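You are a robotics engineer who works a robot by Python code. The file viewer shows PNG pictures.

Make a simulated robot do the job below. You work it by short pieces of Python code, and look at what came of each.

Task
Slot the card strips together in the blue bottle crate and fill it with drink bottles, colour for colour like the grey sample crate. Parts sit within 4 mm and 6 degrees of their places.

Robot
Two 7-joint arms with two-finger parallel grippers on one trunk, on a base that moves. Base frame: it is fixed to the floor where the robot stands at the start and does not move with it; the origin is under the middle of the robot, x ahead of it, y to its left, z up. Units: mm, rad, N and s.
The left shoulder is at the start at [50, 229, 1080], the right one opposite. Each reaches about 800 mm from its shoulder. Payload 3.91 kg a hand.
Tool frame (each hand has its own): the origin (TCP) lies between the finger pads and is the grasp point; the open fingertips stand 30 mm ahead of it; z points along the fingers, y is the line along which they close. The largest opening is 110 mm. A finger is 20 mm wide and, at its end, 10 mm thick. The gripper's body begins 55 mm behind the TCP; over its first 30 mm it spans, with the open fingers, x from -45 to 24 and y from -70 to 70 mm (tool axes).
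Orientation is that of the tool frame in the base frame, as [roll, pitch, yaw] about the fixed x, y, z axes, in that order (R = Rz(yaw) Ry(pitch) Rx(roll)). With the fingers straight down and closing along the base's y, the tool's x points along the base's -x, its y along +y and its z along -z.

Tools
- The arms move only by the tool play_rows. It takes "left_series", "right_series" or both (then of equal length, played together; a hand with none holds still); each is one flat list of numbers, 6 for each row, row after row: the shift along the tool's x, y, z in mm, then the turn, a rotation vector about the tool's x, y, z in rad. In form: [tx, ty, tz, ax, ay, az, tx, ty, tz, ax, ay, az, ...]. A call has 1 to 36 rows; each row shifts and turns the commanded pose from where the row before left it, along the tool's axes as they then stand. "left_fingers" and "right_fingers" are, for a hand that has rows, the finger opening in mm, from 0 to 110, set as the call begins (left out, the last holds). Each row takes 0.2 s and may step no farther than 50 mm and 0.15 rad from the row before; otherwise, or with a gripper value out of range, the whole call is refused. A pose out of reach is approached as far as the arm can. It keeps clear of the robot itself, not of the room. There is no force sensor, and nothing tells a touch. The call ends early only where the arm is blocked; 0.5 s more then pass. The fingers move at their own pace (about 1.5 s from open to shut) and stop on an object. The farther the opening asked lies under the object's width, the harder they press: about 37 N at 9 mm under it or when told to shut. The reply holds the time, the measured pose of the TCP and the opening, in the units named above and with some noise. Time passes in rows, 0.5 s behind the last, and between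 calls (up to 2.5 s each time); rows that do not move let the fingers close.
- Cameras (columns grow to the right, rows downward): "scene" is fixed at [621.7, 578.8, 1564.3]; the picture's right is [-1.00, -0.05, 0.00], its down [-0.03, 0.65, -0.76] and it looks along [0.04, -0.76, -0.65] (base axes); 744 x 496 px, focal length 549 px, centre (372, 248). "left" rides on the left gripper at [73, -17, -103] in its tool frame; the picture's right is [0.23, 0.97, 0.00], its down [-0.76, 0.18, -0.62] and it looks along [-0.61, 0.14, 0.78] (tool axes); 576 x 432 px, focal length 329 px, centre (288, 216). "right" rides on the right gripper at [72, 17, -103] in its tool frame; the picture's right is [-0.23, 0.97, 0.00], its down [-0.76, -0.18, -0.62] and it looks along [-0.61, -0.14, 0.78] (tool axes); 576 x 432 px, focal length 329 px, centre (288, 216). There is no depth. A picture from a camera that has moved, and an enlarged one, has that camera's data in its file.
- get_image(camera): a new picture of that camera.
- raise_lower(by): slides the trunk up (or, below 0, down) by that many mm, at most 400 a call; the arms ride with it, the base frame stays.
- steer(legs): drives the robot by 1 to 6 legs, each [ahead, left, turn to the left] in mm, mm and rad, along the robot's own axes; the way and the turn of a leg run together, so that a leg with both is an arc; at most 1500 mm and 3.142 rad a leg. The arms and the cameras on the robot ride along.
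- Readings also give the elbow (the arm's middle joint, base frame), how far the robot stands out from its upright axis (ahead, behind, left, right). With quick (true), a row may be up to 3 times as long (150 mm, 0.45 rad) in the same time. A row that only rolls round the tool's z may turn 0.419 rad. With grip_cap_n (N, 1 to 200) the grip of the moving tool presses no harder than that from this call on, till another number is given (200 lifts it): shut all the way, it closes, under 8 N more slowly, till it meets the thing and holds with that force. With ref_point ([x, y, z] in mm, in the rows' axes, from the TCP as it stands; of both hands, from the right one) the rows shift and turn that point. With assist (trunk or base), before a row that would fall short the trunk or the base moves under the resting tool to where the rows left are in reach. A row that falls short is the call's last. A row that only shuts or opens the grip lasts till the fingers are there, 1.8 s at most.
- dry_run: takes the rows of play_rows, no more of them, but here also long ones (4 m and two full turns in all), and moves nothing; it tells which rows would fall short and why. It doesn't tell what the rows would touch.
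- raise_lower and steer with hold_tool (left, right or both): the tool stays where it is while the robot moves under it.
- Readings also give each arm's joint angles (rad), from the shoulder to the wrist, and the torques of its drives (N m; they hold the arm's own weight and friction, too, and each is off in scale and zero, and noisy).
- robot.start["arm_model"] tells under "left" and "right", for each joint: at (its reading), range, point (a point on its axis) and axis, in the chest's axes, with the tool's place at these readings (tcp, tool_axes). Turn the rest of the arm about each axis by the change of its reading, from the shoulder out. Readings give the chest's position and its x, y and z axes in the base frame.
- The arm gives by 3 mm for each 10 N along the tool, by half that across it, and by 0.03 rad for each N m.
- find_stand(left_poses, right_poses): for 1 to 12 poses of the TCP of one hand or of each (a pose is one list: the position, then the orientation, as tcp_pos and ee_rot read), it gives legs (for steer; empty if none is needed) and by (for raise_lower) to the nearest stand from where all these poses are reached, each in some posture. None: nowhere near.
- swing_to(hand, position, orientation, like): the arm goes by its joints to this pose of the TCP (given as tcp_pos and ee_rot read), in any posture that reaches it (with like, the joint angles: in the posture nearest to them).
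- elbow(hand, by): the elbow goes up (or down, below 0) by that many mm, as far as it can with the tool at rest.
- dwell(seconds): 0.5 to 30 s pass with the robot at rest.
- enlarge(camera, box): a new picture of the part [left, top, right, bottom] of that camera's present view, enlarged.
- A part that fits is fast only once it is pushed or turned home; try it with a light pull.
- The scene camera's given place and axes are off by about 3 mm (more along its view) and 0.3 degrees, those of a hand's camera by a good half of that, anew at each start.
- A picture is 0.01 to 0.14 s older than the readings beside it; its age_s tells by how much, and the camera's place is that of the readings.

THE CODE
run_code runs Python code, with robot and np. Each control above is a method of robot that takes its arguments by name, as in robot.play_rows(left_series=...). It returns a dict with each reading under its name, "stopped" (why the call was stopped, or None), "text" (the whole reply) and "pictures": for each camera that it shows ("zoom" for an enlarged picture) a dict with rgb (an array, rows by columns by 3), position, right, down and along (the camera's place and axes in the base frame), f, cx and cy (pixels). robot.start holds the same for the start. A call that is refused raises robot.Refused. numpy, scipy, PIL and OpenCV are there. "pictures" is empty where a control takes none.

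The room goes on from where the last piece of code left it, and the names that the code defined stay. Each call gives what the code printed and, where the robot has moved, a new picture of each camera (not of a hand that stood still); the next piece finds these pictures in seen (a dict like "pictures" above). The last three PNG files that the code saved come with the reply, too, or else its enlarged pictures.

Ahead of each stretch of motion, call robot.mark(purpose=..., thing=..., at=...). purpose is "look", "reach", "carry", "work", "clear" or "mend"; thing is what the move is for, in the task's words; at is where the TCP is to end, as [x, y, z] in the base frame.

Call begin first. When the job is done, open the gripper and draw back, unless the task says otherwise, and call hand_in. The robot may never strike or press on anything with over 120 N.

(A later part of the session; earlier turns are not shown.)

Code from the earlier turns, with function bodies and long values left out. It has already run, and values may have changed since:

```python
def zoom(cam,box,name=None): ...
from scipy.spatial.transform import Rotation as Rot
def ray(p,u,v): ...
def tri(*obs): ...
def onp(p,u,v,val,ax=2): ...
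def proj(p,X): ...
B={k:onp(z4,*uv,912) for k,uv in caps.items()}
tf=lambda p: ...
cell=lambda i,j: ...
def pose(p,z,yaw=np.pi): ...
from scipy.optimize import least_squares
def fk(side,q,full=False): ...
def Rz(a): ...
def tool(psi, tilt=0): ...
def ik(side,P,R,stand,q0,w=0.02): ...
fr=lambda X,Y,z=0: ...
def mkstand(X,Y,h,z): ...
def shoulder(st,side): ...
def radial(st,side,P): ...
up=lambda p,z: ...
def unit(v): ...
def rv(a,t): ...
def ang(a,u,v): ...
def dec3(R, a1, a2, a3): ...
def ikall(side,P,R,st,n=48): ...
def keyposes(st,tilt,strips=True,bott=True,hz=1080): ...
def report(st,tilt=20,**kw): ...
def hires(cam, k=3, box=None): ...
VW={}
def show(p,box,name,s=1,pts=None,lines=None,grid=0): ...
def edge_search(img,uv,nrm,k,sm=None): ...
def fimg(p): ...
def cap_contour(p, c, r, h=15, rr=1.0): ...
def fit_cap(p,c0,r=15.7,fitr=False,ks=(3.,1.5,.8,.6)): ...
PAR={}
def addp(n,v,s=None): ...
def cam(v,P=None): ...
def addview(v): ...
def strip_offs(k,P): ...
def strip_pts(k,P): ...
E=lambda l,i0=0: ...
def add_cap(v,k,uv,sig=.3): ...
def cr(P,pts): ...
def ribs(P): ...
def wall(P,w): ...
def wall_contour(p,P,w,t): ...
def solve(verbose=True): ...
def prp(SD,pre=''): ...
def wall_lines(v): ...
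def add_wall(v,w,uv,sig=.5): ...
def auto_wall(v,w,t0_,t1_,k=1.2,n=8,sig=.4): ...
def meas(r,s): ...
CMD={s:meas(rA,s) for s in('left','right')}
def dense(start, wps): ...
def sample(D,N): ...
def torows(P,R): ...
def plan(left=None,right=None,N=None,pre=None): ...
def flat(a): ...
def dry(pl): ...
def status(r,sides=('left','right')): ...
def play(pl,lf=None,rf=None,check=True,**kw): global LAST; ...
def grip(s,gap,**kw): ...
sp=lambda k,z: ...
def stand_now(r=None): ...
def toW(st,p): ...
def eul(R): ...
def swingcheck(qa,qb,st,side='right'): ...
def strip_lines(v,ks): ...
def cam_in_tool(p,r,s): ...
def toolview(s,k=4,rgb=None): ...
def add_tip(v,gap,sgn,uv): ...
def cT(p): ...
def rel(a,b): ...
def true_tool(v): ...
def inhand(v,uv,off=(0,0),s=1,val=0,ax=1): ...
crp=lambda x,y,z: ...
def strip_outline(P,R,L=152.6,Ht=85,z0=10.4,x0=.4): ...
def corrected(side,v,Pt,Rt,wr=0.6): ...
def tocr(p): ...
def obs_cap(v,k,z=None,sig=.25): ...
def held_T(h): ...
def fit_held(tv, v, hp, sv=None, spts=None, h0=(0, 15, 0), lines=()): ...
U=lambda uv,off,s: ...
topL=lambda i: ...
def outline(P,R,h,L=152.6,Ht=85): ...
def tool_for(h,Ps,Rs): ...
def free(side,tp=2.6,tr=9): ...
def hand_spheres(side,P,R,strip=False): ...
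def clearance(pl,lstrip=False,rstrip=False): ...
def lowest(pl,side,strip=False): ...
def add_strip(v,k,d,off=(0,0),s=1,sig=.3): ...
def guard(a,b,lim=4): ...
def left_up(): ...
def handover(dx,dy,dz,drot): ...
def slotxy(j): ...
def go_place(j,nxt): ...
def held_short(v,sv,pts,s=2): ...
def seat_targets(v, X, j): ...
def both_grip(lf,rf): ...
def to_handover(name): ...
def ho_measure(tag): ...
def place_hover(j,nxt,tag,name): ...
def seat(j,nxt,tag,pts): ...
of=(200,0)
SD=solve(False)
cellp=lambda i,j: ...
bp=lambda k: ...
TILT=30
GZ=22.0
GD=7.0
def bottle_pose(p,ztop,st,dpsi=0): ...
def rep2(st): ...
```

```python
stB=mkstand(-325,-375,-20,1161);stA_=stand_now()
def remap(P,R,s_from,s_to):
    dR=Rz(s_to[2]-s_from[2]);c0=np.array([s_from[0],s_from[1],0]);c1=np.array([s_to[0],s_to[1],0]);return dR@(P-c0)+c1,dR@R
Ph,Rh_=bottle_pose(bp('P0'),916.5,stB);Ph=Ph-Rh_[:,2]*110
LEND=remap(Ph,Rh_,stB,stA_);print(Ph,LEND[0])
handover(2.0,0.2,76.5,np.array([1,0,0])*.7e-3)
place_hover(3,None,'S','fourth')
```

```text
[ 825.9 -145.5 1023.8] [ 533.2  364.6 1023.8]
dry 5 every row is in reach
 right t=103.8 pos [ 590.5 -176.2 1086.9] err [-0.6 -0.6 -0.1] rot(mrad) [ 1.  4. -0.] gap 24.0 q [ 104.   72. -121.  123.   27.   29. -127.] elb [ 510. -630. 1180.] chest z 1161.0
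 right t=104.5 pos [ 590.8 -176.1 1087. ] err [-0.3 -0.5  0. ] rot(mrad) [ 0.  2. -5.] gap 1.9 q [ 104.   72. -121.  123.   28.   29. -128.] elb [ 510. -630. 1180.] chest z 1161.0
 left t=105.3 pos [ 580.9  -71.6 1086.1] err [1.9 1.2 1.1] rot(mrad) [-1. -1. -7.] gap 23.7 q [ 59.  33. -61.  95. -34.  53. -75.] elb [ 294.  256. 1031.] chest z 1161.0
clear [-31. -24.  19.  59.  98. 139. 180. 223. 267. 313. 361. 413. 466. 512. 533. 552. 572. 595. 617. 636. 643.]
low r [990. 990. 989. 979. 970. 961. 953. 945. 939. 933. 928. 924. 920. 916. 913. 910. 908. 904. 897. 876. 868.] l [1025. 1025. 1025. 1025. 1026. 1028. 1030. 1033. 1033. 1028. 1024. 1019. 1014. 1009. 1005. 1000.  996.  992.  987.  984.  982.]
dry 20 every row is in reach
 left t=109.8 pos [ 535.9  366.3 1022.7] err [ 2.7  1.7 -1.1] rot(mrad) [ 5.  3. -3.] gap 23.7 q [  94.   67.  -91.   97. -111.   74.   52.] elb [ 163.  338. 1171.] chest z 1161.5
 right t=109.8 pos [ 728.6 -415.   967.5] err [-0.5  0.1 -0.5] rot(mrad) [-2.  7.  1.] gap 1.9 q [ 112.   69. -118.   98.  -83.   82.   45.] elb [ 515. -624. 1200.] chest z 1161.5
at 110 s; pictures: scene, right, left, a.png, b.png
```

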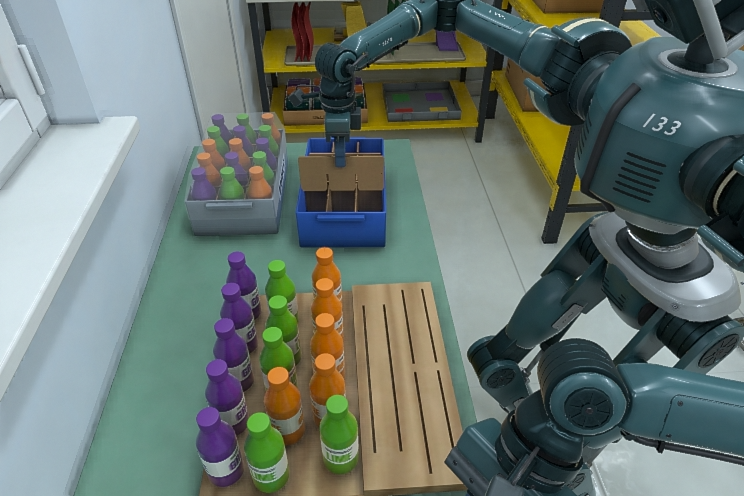

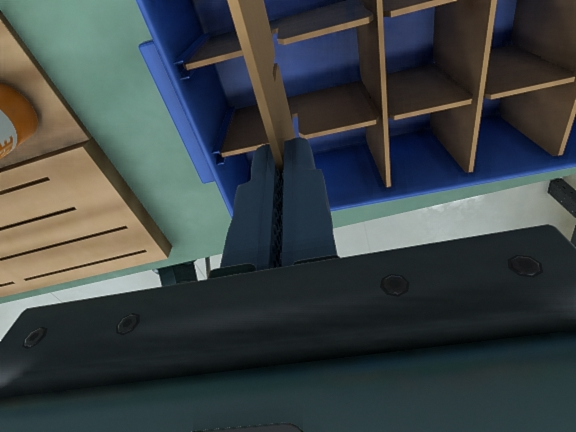

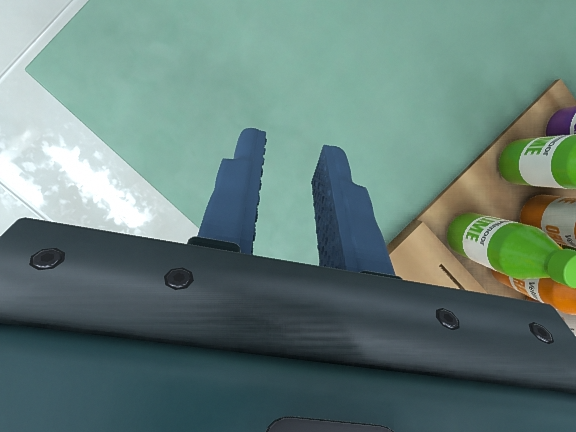

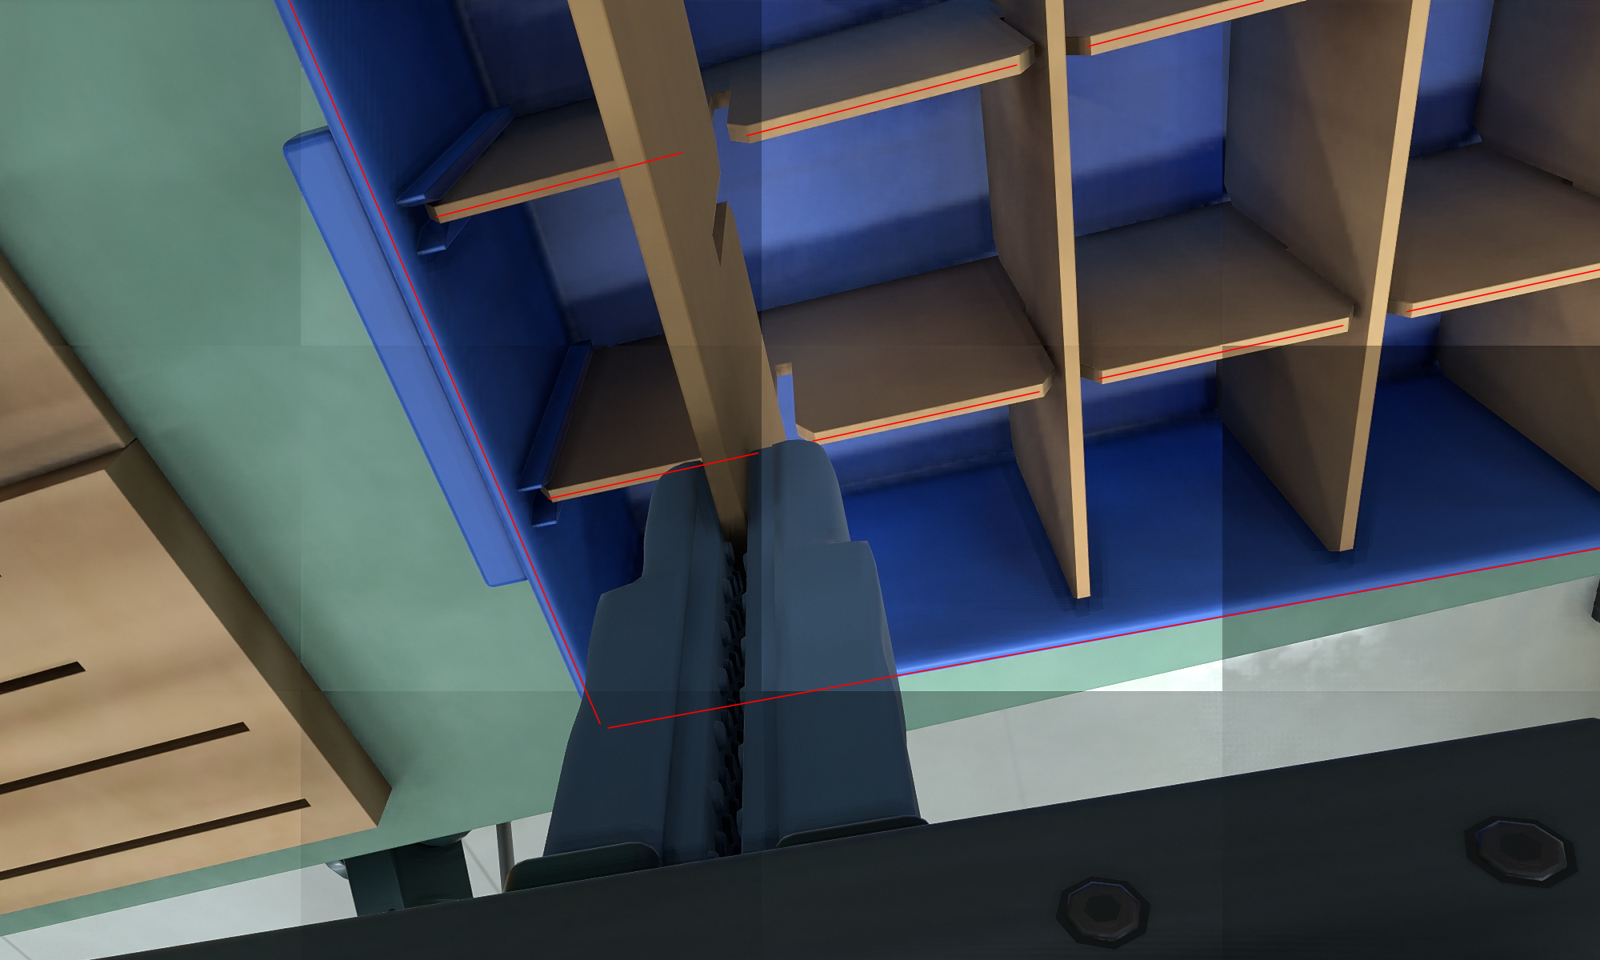

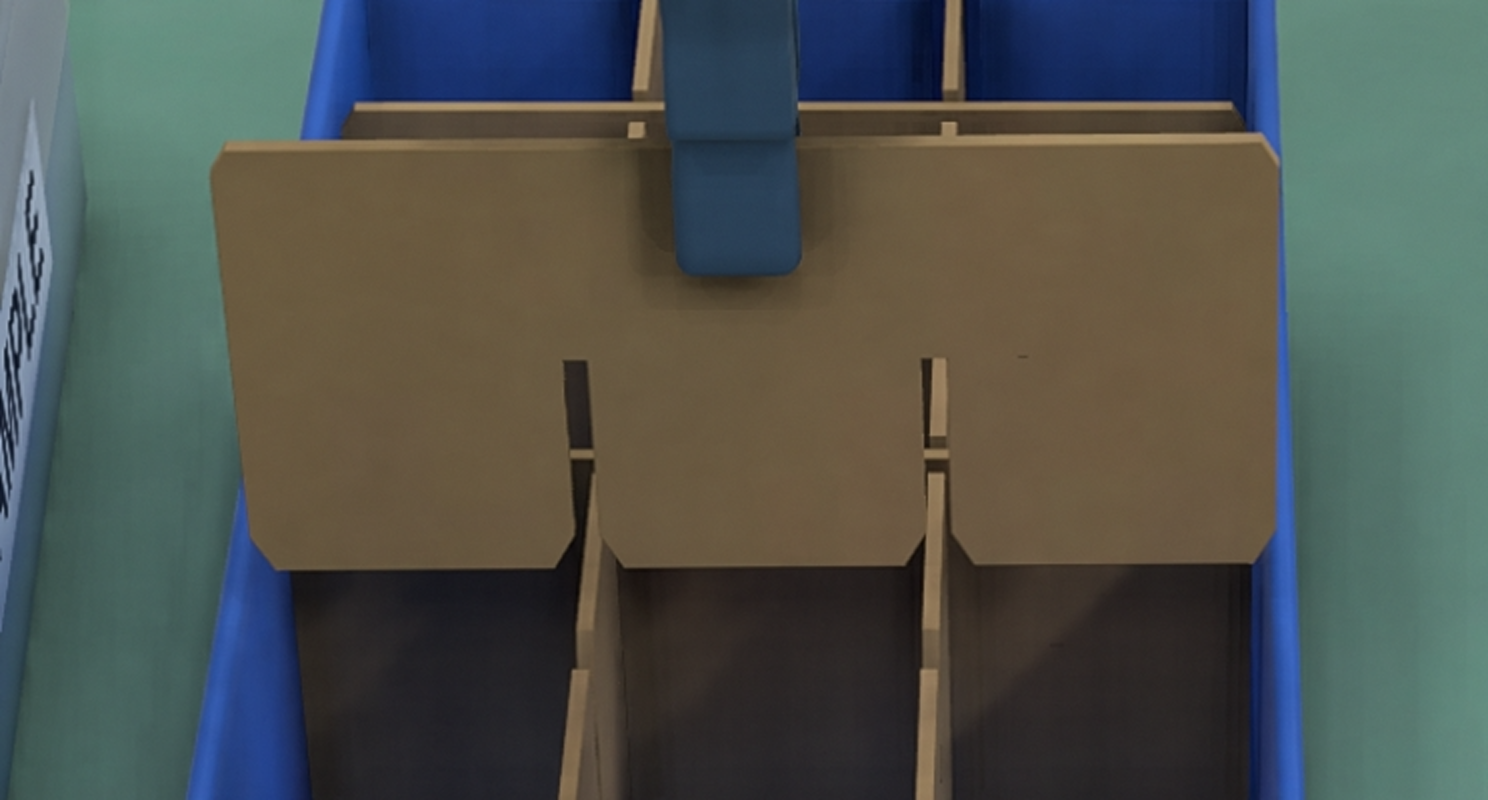

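```python
of=(200,0)
add_strip('rS','LB',{5:(1091,45),6:(1021,64),7:(749,134),9:(439,214)},of,.8,.4)
add_strip('rS','LA',{3:(1410,310),4:(1348,323),5:(1101,376),6:(1043,390),9:(551,495)},of,.8,.4)
auto_wall('rS','x-',.25,.5,k=1,sig=.3);auto_wall('rS','y+',.7,.85,k=1.5,sig=.4)
SD=solve(False);prp(SD,'cr');prp(SD,'v_rS')
seat(3,None,'S',[(276,569),(556,568),(624,567),(905,565),(974,564),(1253,563)])
```

```text
rS x- off mm 0.26 good 1.0 g 41.0
rS y+ off mm -0.54 good 0.9375 g 16.0
crate [ 733.45 -509.15    2.47] +- [0.24 0.27 0.05]
v_rS [-0.35  0.14  0.34 -0.08 -0.46 -0.79] +- [0.33 0.33 0.34 1.09 1.07 0.95]
[[ 84.7   0.   96.9]
 [-87.9   0.   96.5]] [ 84.1  94.3 871.3] [-88.5  93.7 872.4]
shift [1.6 0.  0. ] rot [ 0.8 -4.4 -2.5] drop 105.67790364159771
dry 7 every row is in reach
 right t=111.5 pos [ 730.7 -415.   924.3] err [-0.   0.1 -0. ] rot(mrad) [-1.  0.  5.] gap 1.9 q [ 107.   68. -121.   97.  -85.   74.   45.] elb [ 520. -617. 1193.] chest z 1162.8
dry 8 every row is in reach
 right t=113.4 pos [ 731.5 -415.8  862.6] err [ 0.8 -0.7  2.3] rot(mrad) [-2.  0.  5.] gap 1.9 q [  99.   65. -122.   94.  -88.   66.   45.] elb [ 534. -604. 1173.] chest z 1162.5
[9.62, -1.67, 4.92, -0.2, -0.4, -0.7, -0.01]
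at 113 s; pictures: scene, right, b.png
```

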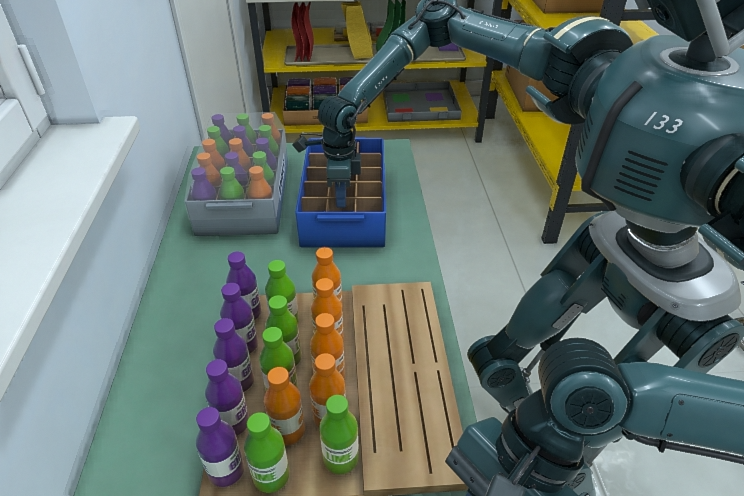

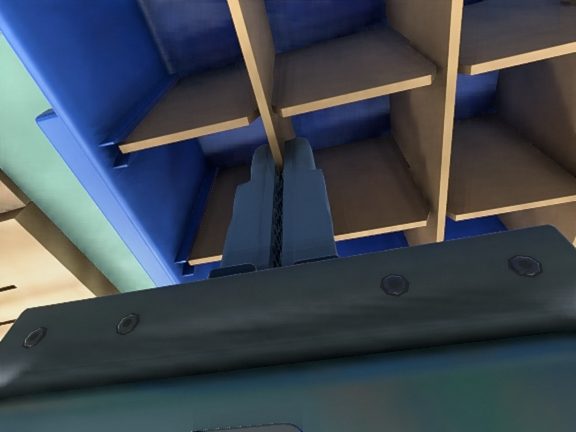

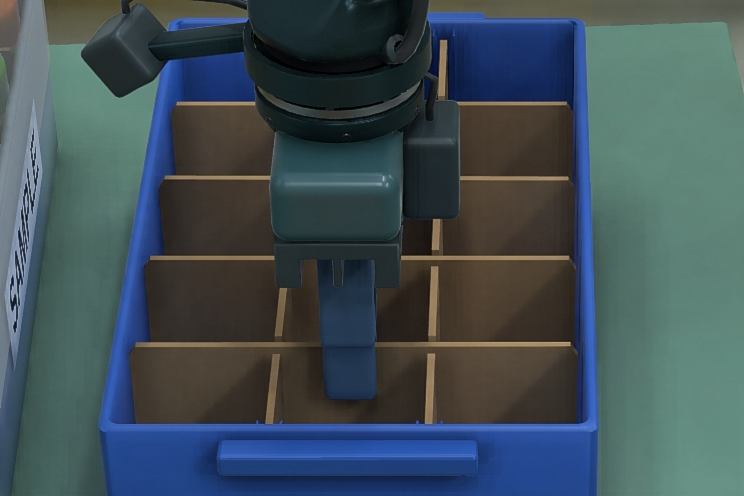

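```python
robot.mark(purpose='clear',thing='fourth short card strip',at=(up(CMD['right'][0],1020)+[-50,-10,0]).tolist())
r=grip('right',24);assert r['right_finger_gap']>20
P0=CMD['right'][0]
pl=plan(right=[dict(p=up(P0,905),v=25,b=0),dict(p=up(P0,960),b=40),dict(p=up(P0,1020)+[-50,-10,0])])
n=len(pl['right'][2]);pl['left']=(np.array([CMD['left'][0]]*(n+1)),np.array([CMD['left'][1]]*(n+1)),np.zeros((n,6)))
play(pl,lf=48)
VW['rU']=hires('right',4,[0,0,576,300]);addview('rU')
show(VW['rU'],[200,0,2304,1200],'a.png',.75,lines=strip_lines('rU',['LA','LB'])+wall_lines('rU'))
s0=stand_now();th=stB[2]-s0[2];d=Rz(-s0[2])[:2,:2]@(np.array(stB[:2])-s0[:2])
V=np.array([[np.sin(th),-(1-np.cos(th))],[1-np.cos(th),np.sin(th)]])/th;leg=np.linalg.solve(V,d);print(s0,leg,th)
robot.mark(purpose='reach',thing='first purple bottle',at=bottle_pose(bp('P0'),916.5,stB)[0].tolist())
r=robot.steer(legs=[[float(leg[0]),float(leg[1]),float(th)]]);LAST=r;print(r['text'])
CMD={s:meas(r,s) for s in('left','right')};stN=stand_now();print(stN,tf(np.r_[stN[:2],0]))
```

```text
right t=114.2 pos [ 731.4 -415.4  858.6] err [ 0.7 -0.3 -1.7] rot(mrad) [-3.  0.  0.] gap 23.9 q [  99.   65. -122.   94.  -88.   65.   46.] elb [ 536. -602. 1178.] chest z 1162.1
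dry 7 every row is in reach
 right t=116.0 pos [ 679.8 -426.3 1019.2] err [-0.9 -1.2 -0.8] rot(mrad) [-3. -1.  0.] gap 23.9 q [ 120.   77. -115.  109.  -83.   92.   50.] elb [ 479. -650. 1196.] chest z 1161.2
 left t=116.0 pos [ 535.   366.1 1023.3] err [ 1.8  1.5 -0.5] rot(mrad) [ 5.  3. -5.] gap 47.7 q [  94.   67.  -91.   97. -111.   74.   52.] elb [ 163.  334. 1172.] chest z 1161.2
[169.2, -205.6, np.float64(0.3686959026580498), 1161.2] [  19.5 -209.2] -0.6025700224252899
time_s: 118.5
left_tcp_pos: [827.4, -140.1, 1023.8]
left_ee_rot: [-3.139, -0.525, 0.104]
left_finger_gap: 47.7
left_joint angles: [1.649, 1.166, -1.585, 1.7, -1.944, 1.292, 0.913]
left_joint torques: [8.94, -0.01, 5.4, -0.43, -0.27, -0.44, -0.08]
left_elbow: [501.2, 43.7, 1168.8]
right_tcp_pos: [502.3, -876.4, 1019.0]
right_ee_rot: [3.14, -0.003, -0.555]
right_finger_gap: 23.9
right_joint angles: [2.094, 1.344, -2.009, 1.911, -1.442, 1.602, 0.871]
right_joint torques: [8.84, -5.1, 6.25, -0.11, -0.07, -0.1, 0.03]
right_elbow: [210.7, -947.6, 1195.6]
trunk travel left (down, up): [-380.0, 123.0]
robot x, y, heading: [203.8, -408.1, -0.228]
stands out: [581.0, 295.0, 567.0, 591.0]
chest position: [202.5, -407.2, 1159.1]
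chest axes: [[0.9743, -0.2252, 0.0001], [0.2252, 0.9743, -0.0005], [0.0001, 0.0005, 1.0]]
[202.5, -407.2, np.float64(-0.22715113226522418), 1159.1] [-324.5 -372.4]
at 119 s; pictures: scene, right, left, a.png
```

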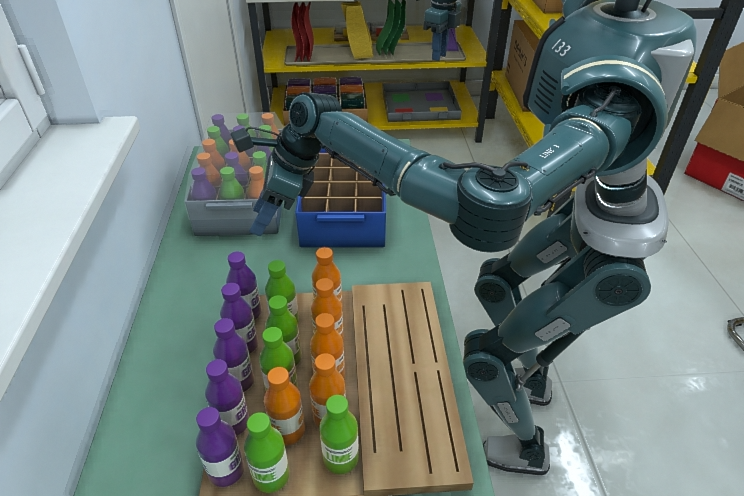

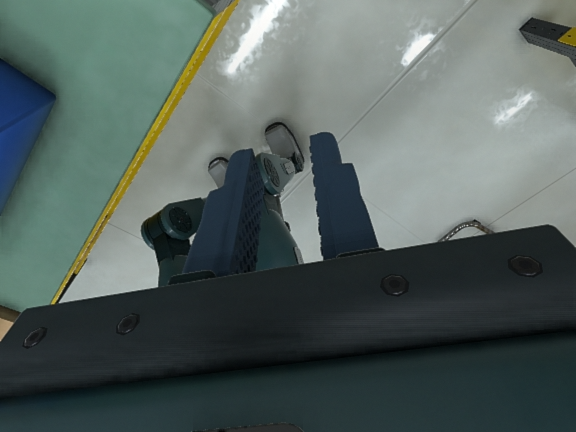

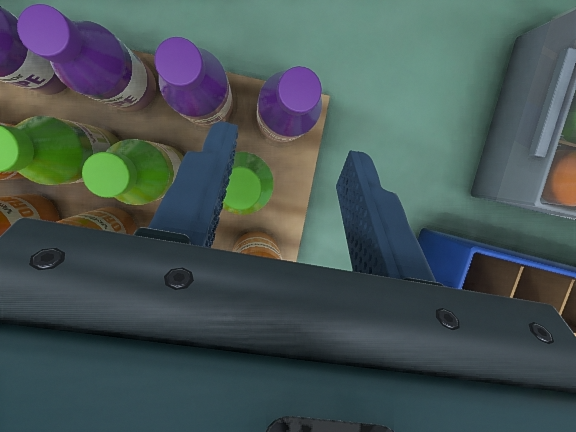

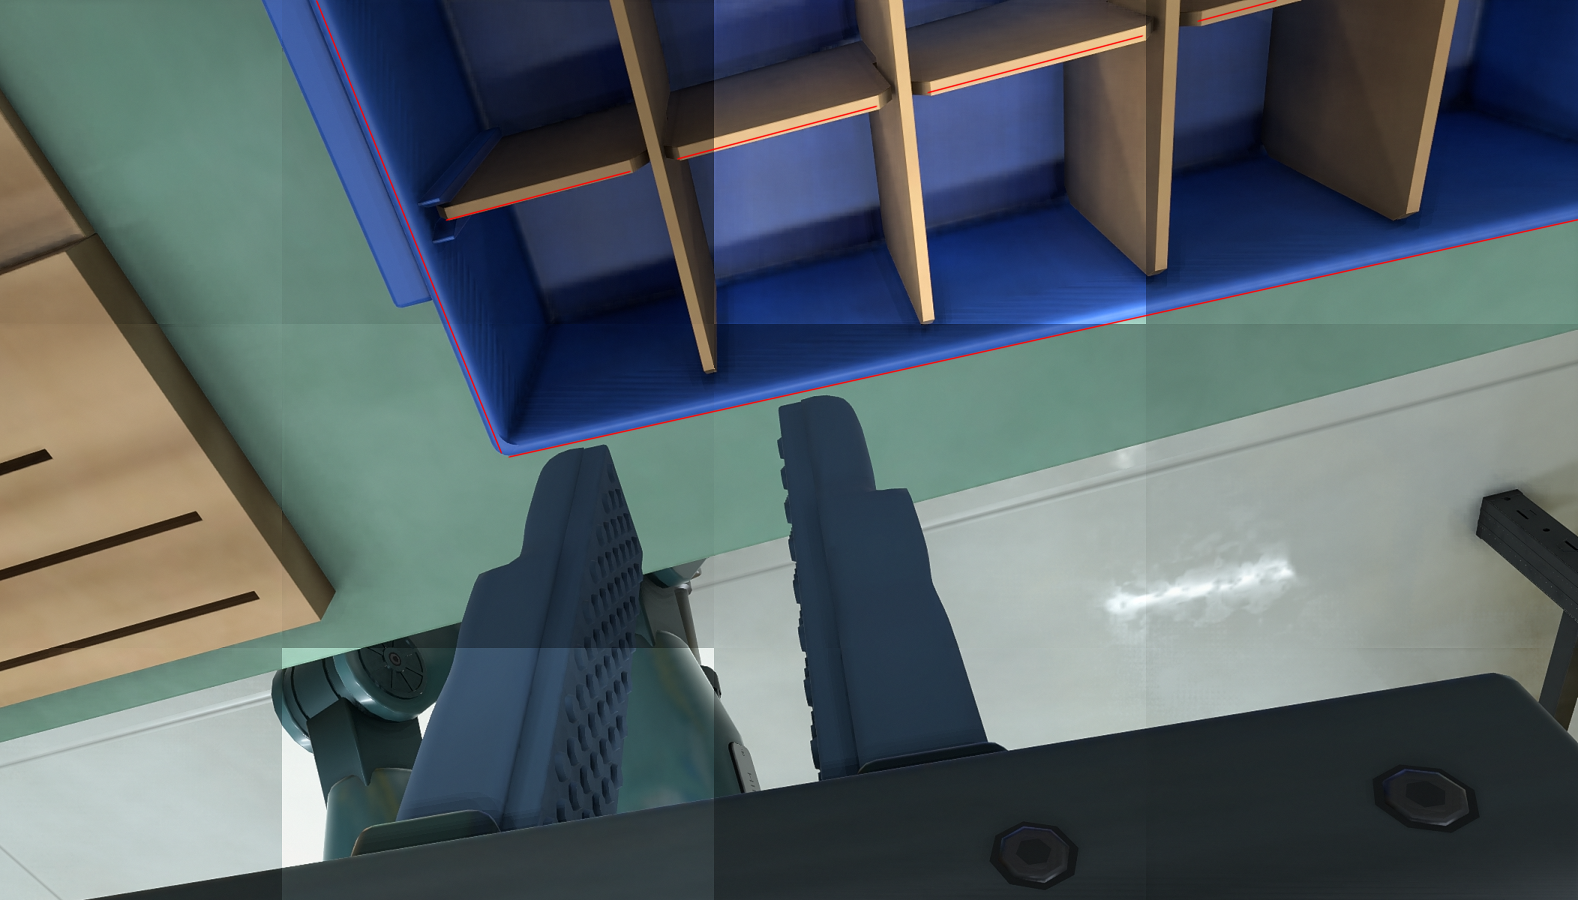

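```python
VW['lE']=hires('left',4,[0,0,576,300]);addview('lE')
for k in('P0','P1','P2','G1','G0'): obs_cap('lE',k)
SD=solve(False);prp(SD,'c');prp(SD,'v_lE');prp(SD,'b_')
P,R=true_tool('lE');print('tool err',P-CMD['left'][0],Rot.from_matrix(R@CMD['left'][1].T).as_rotvec()*1e3)
def rings(p,c,prof,n=60):
    t=np.linspace(0,2*np.pi,n);return [proj(p,np.stack([c[0]+r*np.cos(t),c[1]+r*np.sin(t),z+0*t],1)) for r,z in prof]
c=proj(cam('sA'),up(bp('G4'),850))/4
z=zoom('scene',[int(c[0])-62,int(c[1])-45,int(c[0])+62,int(c[1])+45]);z['cam']='scene';VW['zG4']=z
prof=[(15,915.5),(15,901.5),(27.5,866),(27.5,772),(24,768)]
show(z,[230,0,510,496],'a.png',2.6,lines=rings(cam('zG4'),bp('G4'),prof))
show(VW['rO'],[1500,520,1728,980],'b.png',3)
VW['rM']['cam']='right'
show(VW['rM'],[1470,450,1680,850],'c.png',3,lines=rings(cam('rM'),bp('G4'),prof))
```

```text
lE P0 shift [ 0.6 -1.1] q 1.0
lE P1 shift [ 0.8 -1.1] q 0.94
lE P2 shift [ 1.1 -1.1] q 1.0
lE G1 shift [ 1.2 -0.6] q 0.95
lE G0 shift [ 0.8 -0.5] q 0.9
c_scene [ 0.76 -2.08  4.77 -0.18  3.69  1.67] +- [0.95 0.7  0.9  0.58 0.87 0.92]
c_left [-0.79  0.72  2.66 -4.64 -0.49 -1.42] +- [0.27 0.35 0.4  1.24 1.25 1.1 ]
c_right [ 1.09 -0.42  3.48  1.45 -0.72  1.26] +- [0.21 0.32 0.34 0.9  0.76 0.72]
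capz [916.48] +- [0.37]
crate [ 733.46 -509.2     2.47] +- [0.24 0.27 0.05]
cdim [766.17 858.36  94.76 156.   146.83   3.57   1.83] +- [0.69 0.39 0.14 0.16 0.58 0.14 0.17]
v_lE [-0.5   0.39 -0.22 -0.18 -0.37 -0.84] +- [0.42 0.4  0.46 1.12 1.11 1.1 ]
b_P0 [ 891.57 -139.19] +- [0.37 0.41]
b_P1 [882.7 -59.9] +- [0.37 0.38]
b_P2 [873.88  19.54] +- [0.39 0.41]
b_P3 [864.8   98.97] +- [0.4  0.43]
b_P4 [855.97 178.44] +- [0.42 0.45]
b_G0 [ 816.25 -119.38] +- [0.33 0.38]
b_G1 [799.36 -33.66] +- [0.32 0.34]
b_G2 [795.98  33.98] +- [0.33 0.34]
b_O4 [774.06 108.81] +- [0.36 0.42]
b_G3 [787.13 183.91] +- [0.39 0.44]
b_O0 [ 736.78 -156.95] +- [0.31 0.33]
b_O1 [727.78 -77.47] +- [0.3  0.38]
b_O2 [718.84   2.05] +- [0.28 0.29]
b_O3 [709.94  81.54] +- [0.3  0.33]
b_G4 [686.15 151.74] +- [0.32 0.37]
tool err [ 0.2  0.6 -0.7] [ 2.2 -1.2 -2.3]
at 119 s; pictures: a.png, b.png, c.png
```

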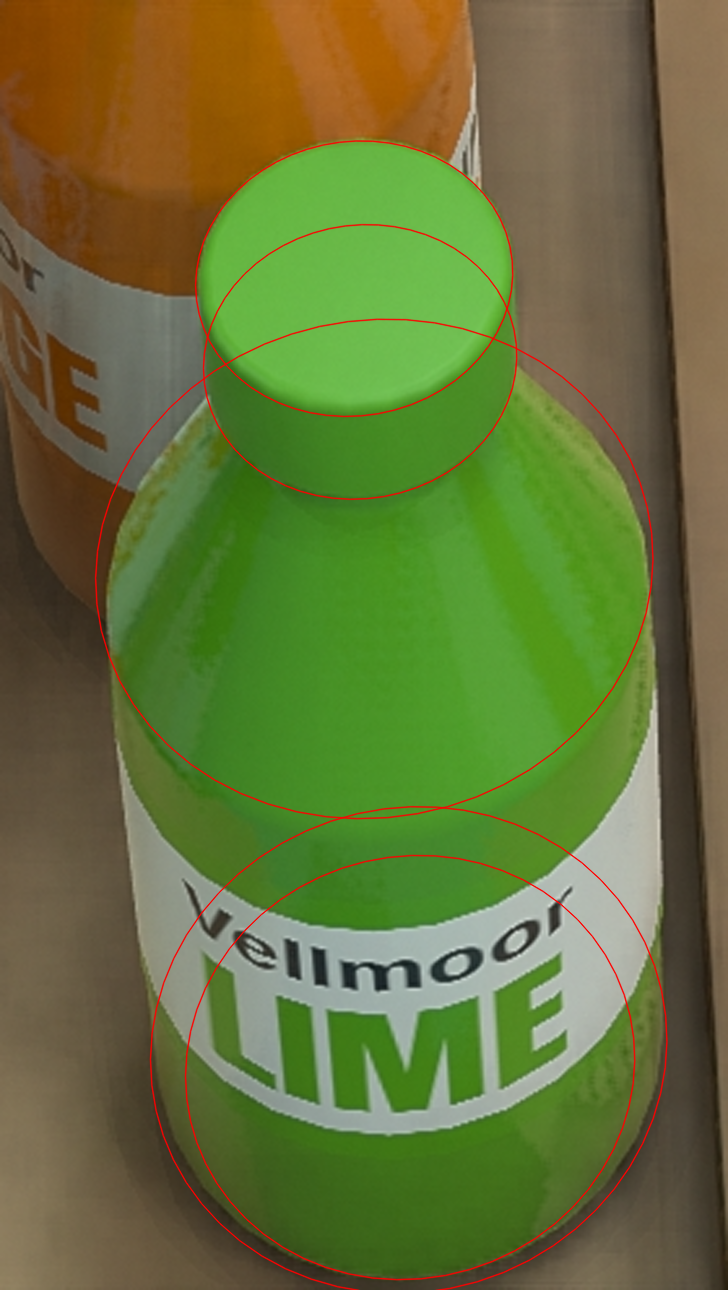

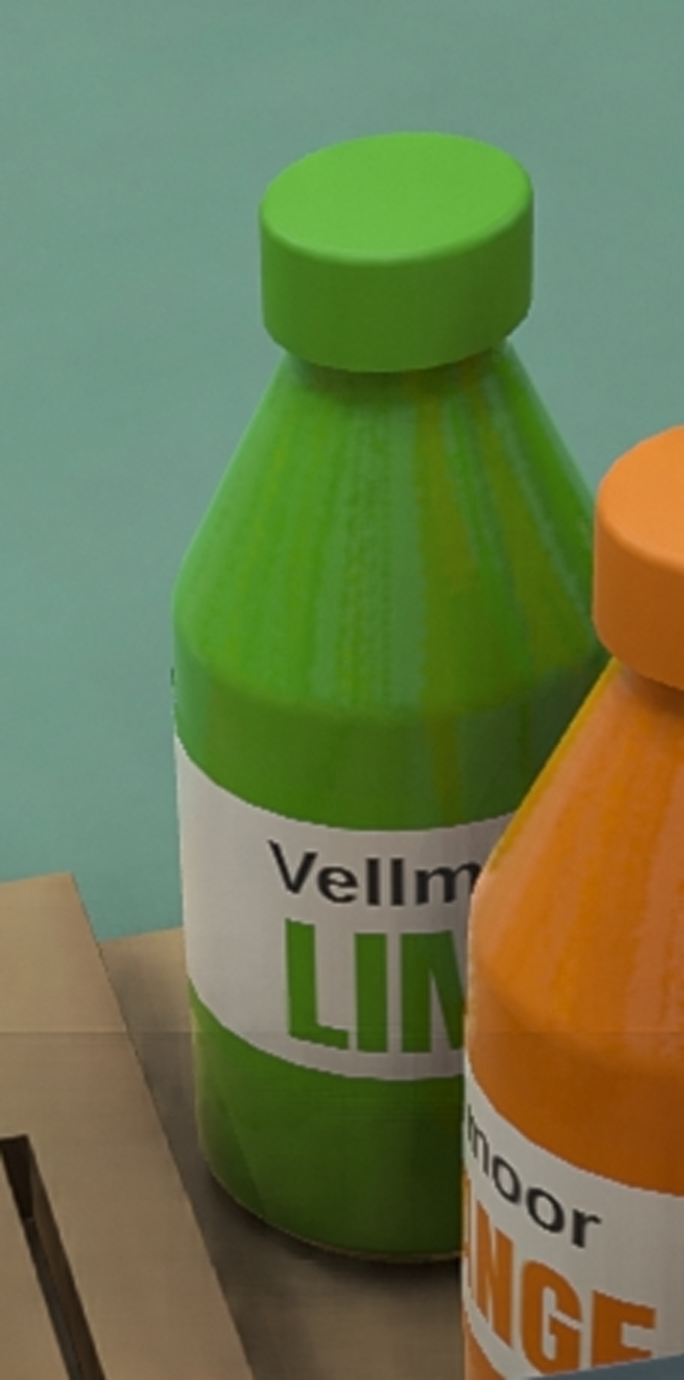

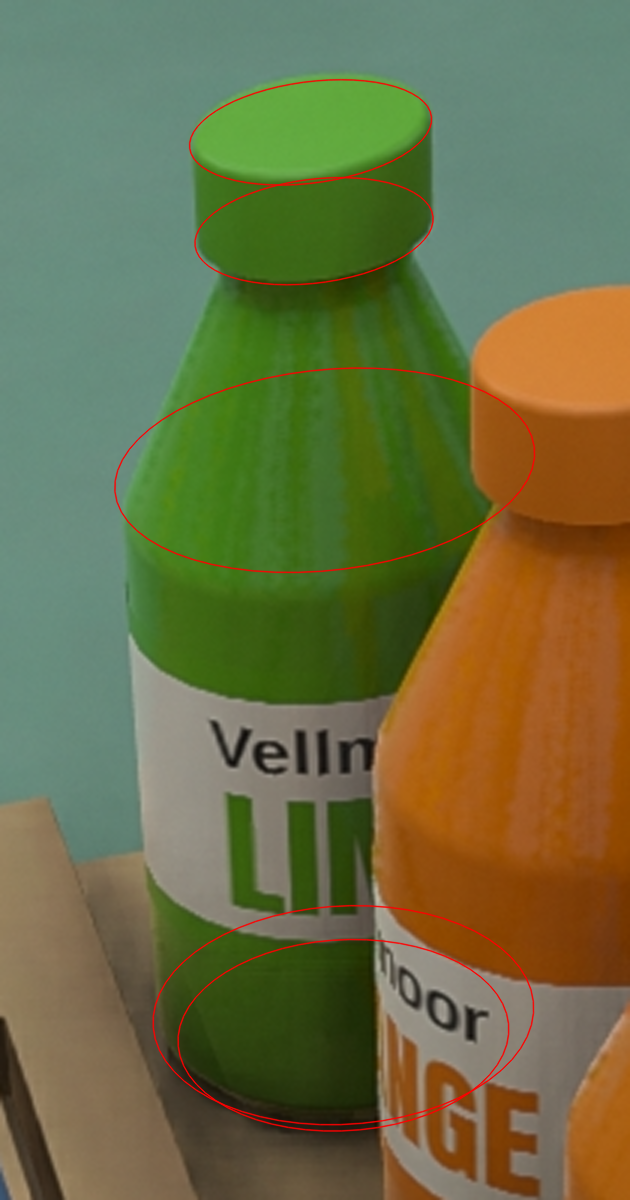

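```python
CAPZ=float(PAR['capz'][0]);BH=146.0
ERR=[]  # recent (true - commanded) position errors of the left hand
def est_left(v=None):
    if v is None:
        p=robot.get_image(camera='left')['pictures']['left'];p['cam']='left';VW['tmp']=p;v='tmp'
    a=true_tool(v);b=meas(LAST,'left')
    return (a[0]+b[0])/2,Rot.from_matrix([a[1],b[1]]).mean().as_matrix()
P,R=true_tool('lE');ERR.append(P-CMD['left'][0])
bias=lambda:np.mean(ERR[-3:],0)
Pg,Rg=bottle_pose(bp('P0'),CAPZ,stN);print(Pg,CMD['left'][0])
robot.mark(purpose='reach',thing='first purple bottle',at=Pg.tolist())
Pc=Pg-bias()
play(plan(left=[dict(p=Pc-Rg[:,2]*35,R=Rg,b=20),dict(p=Pc,v=20)]),lf=44)
P,R=est_left();print('grip point off',R.T@(up(bp('P0'),CAPZ-GD)-P));ERR.append(P-CMD['left'][0])
z=zoom('left',[180,80,400,260],'a.png')
r=grip('left',18)
z=zoom('left',[180,80,400,260],'b.png');z['cam']='left';VW['g0']=z
c=proj(cam('sA'),up(bp('P0'),900))/4
z=zoom('scene',[int(c[0])-62,int(c[1])-45,int(c[0])+62,int(c[1])+45],'c.png')
```

```text
[ 880.6 -140.2  928.5] [ 827.4 -140.1 1023.8]
dry 6 every row is in reach
 left t=120.2 pos [ 881.3 -140.5  927.9] err [ 0.9  0.3 -1.3] rot(mrad) [ 5.  2. -1.] gap 43.9 q [  84.   58.  -93.   81. -115.   60.   49.] elb [ 534.    8. 1141.] chest z 1160.8
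grip point off [-0.3 -1.1 21.3]
 left t=120.9 pos [ 881.4 -140.6  927.8] err [ 1.   0.2 -1.4] rot(mrad) [ 2. -1.  0.] gap 29.3 q [  84.   58.  -93.   81. -115.   60.   49.] elb [ 534.    8. 1141.] chest z 1160.8
at 121 s; pictures: scene, left, a.png, b.png, c.png
```

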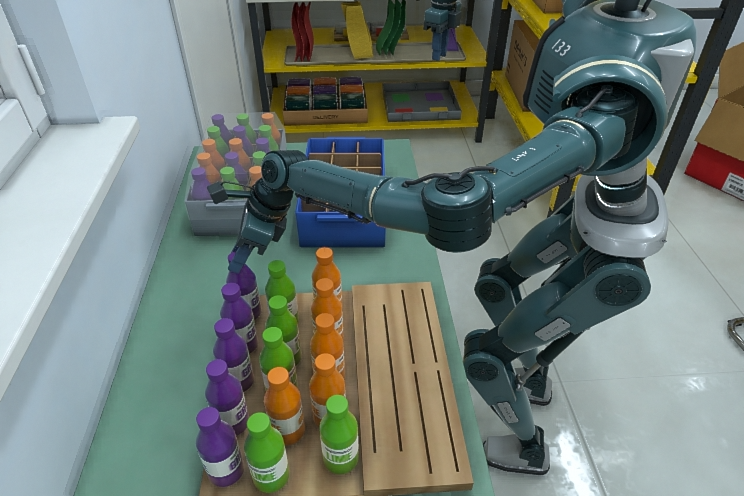

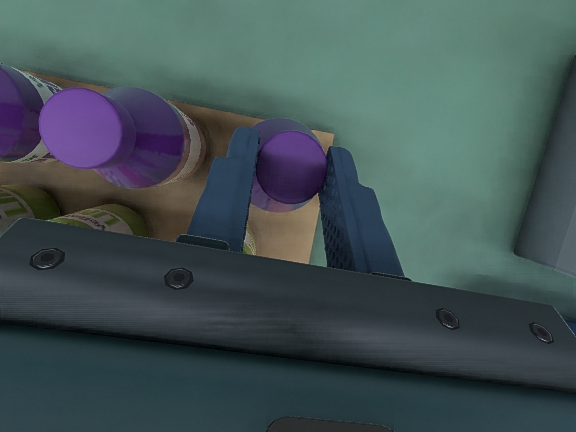

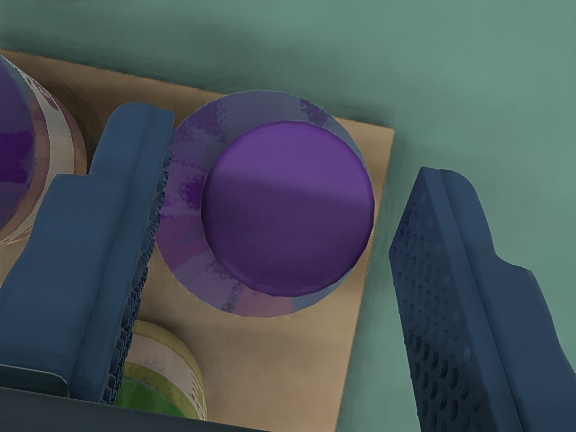

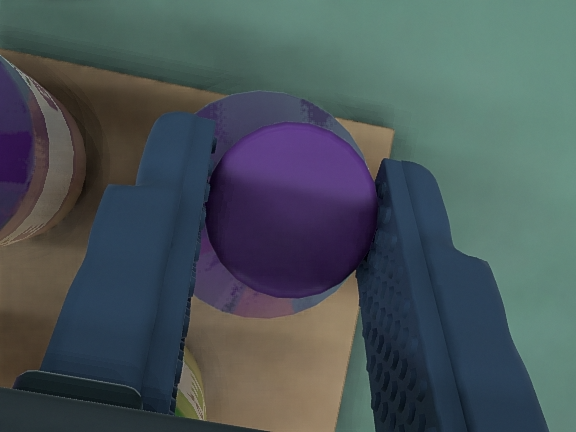

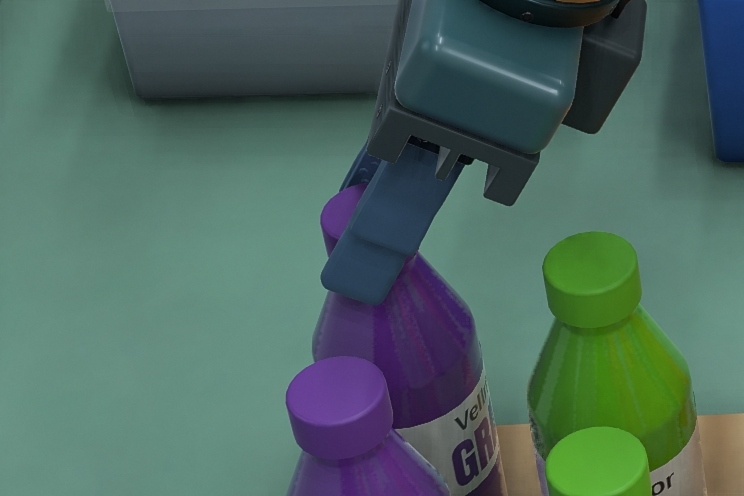

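```python
G0_=tool(0,TILT)
def gview(z):
    p=cam('lT');d=dict(z);d.update(position=G0_@p['position'],right=G0_@p['right'],down=G0_@p['down'],along=G0_@p['along']);d.pop('fl',None);return d
def fit_ring(p,c0,r,angs,ks=(2.5,1.2,.6),fitr=False):
    c=np.array(c0,float);img=fimg(p);pxmm=p['f']/((c-p['position'])@p['along']);t=np.radians(angs);u=np.stack([np.cos(t),np.sin(t),0*t],1)
    for k in ks:
        uv=proj(p,c+u*r);n=proj(p,c+u*(r+.1))-uv;n/=np.linalg.norm(n,axis=1)[:,None]
        q,w=edge_search(img,uv,n,max(k*pxmm,2));w=np.clip(w/15,0,1)
        s=least_squares(lambda x:((proj(p,c+[x[0],x[1],0]+u*(r+(x[2] if fitr else 0)))-q)*n).sum(1)*w/pxmm,np.zeros(3 if fitr else 2),loss='cauchy',f_scale=.2)
        c[:2]+=s.x[:2];r+=s.x[2] if fitr else 0
    return c,r,float(np.mean(np.abs(s.fun)<.3))
A_CAP=np.r_[np.linspace(-65,55,30),np.linspace(125,245,30)];A_BODY=np.r_[np.linspace(-35,35,24),np.linspace(145,210,24)]
def inhand_bottle(z,name=None):
    p=gview(z);top=G0_[:,2]*GZ+[0,0,GD]
    c,r,q=fit_ring(p,top-[0,0,1],15.0,A_CAP,fitr=True)
    b,rb,qb=fit_ring(p,np.r_[c[:2],top[2]-55],27,A_BODY,fitr=True)
    if name: show(z,[100,40,460,380],name,1.6,lines=rings(p,c,[(r,c[2])])+rings(p,b,[(rb,b[2])]))
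    return c-top,r,q,b[:2]-c[:2],rb,qb
with np.printoptions(precision=2): print(inhand_bottle(VW['g0'],'a.png'))
STOCK=set(B);PLACED={}
def obst_clear(P,held=None):
    # P: cap-top centres of the carried bottle; returns the least clearance (mm)
    out=[]
    for x in P:
        zb=x[2]-BH;m=1e3
        for c,top in [(bp(k),CAPZ) for k in STOCK if k!=held]+[(cellp(*c),PAR['cdim'][0]+BH) for c in PLACED]:
            d=np.linalg.norm((x-c)[:2]);dz=zb-top
            if dz>0: m=min(m,np.hypot(max(d-42,0),dz))
            else: m=min(m,d-27-np.interp(-dz,[20,52],[15,27]))
        q=tocr(x)
        m=min(m,np.hypot(np.hypot(max(abs(q[0])-97,0),max(abs(q[1])-168,0))-27 if (abs(q[0])>124 or abs(q[1])>195) else 0,max(zb-859,0)))
        m=min(m,np.hypot(np.hypot(max(872-x[0],0),max(x[1]+368,0))-27,max(zb-930,0)) if np.hypot(max(872-x[0],0),max(x[1]+368,0))>27 else zb-930)
        out.append(m)
    return np.array(out)
HOV=871+BH  # cap top at the hover over a cell
def captop(P,R): return P+R[:,2]*GZ+[0,0,GD]
def carry_plan(k,c,off=np.zeros(3)):
    Pe,Re=bottle_pose(cellp(*c),HOV,stN);Pe=Pe-bias()-off;P0,R0_=CMD['left'];best=None
    for h in (112,125,140,160):
        for vx in (0,-25,25,-50):
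            for bl in (70,45,25):
                a=P0+[0,0,h];e=up(Pe,max(Pe[2]+12,min(a[2],Pe[2]+25)));u=np.clip((-320-a[1])/(e[1]-a[1]),.25,.75);m=a+(e-a)*u;m[0]+=vx
                w=[dict(p=P0+[0,0,12],v=14,b=0,R=R0_),dict(p=a,b=(bl,bl)),dict(p=m,b=80),dict(p=e,b=(45,10),R=Re),dict(p=Pe,v=16)]
                D=dense(CMD['left'],w);Pp,Rr=sample(D,60);X=np.array([captop(p_,r_) for p_,r_ in zip(Pp,Rr)])
                cl=obst_clear(X,k);c0=obst_clear(X[:1],k)[0]
                mv=np.linalg.norm((X-X[0])[:,:2],axis=1)>1;far=np.linalg.norm((X-X[-1])[:,:2],axis=1)>12
                ok=cl[mv&far].min()>=min(13,c0-1) and cl[~far].min()>=4
                sc=D[2][-1]+abs(vx)*.002-min(cl[mv&far].min(),25)*.04
                if ok and (best is None or sc<best[0]): best=(sc,w,h,vx,bl,cl[mv&far].min())
    print('carry',k,c,'lift',best[2],'via',best[3],'blend',best[4],'clear',round(best[5],1))
    return plan(left=best[1])
NAME={'P':'purple','G':'green','O':'orange'}
def carry(k,c):
    pl=carry_plan(k,c)
    robot.mark(purpose='carry',thing=NAME[k[0]]+' bottle',at=bottle_pose(cellp(*c),PAR['cdim'][0]+BH,stN)[0].tolist())
    play(pl);STOCK.discard(k)
carry('P0',(1,-2))
VW['lF']=hires('left',4,[0,0,576,300]);addview('lF')
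show(VW['lF'],[200,0,2000,1150],'b.png',.85,lines=strip_lines('lF',['LA','LB'])+wall_lines('lF'))
z=zoom('left',[180,80,400,260])
with np.printoptions(precision=2): print(inhand_bottle(z))
c=proj(cam('sA'),up(cellp(1,-2),925))/4
z=zoom('scene',[int(c[0])-62,int(c[1])-45,int(c[0])+62,int(c[1])+45]);z['cam']='scene';VW['zb1']=z
P,R=est_left('lF');X=captop(P,R);print('cap top in crate',tocr(X))
show(z,[200,0,540,496],'c.png',2.2,lines=rings(cam('zb1'),X,[(15,X[2]-1),(27,X[2]-55),(24,X[2]-BH)]))
```

```text
(array([-0.42, -0.17, -1.  ]), np.float64(14.81917762530985), 0.9833333333333333, array([0.01, 0.27]), np.float64(26.72835024107825), 0.9166666666666666)
carry P0 (1, -2) lift 112 via -50 blend 70 clear 23.2
dry 17 every row is in reach
 left t=125.0 pos [ 789.9 -623.2 1028.4] err [-1.9  0.  -1.5] rot(mrad) [ 2.  3. -3.] gap 29.3 q [  92.    0.  -87.   57. -105.   68.   32.] elb [ 601. -283. 1172.] chest z 1160.7
(array([-0.23,  0.02, -1.  ]), np.float64(14.936384414342553), 0.95, array([-0.19,  0.25]), np.float64(26.90804642480397), 0.9583333333333334)
cap top in crate [  60.5 -124.  1015.6]
at 125 s; pictures: scene, left, a.png, b.png, c.png
```

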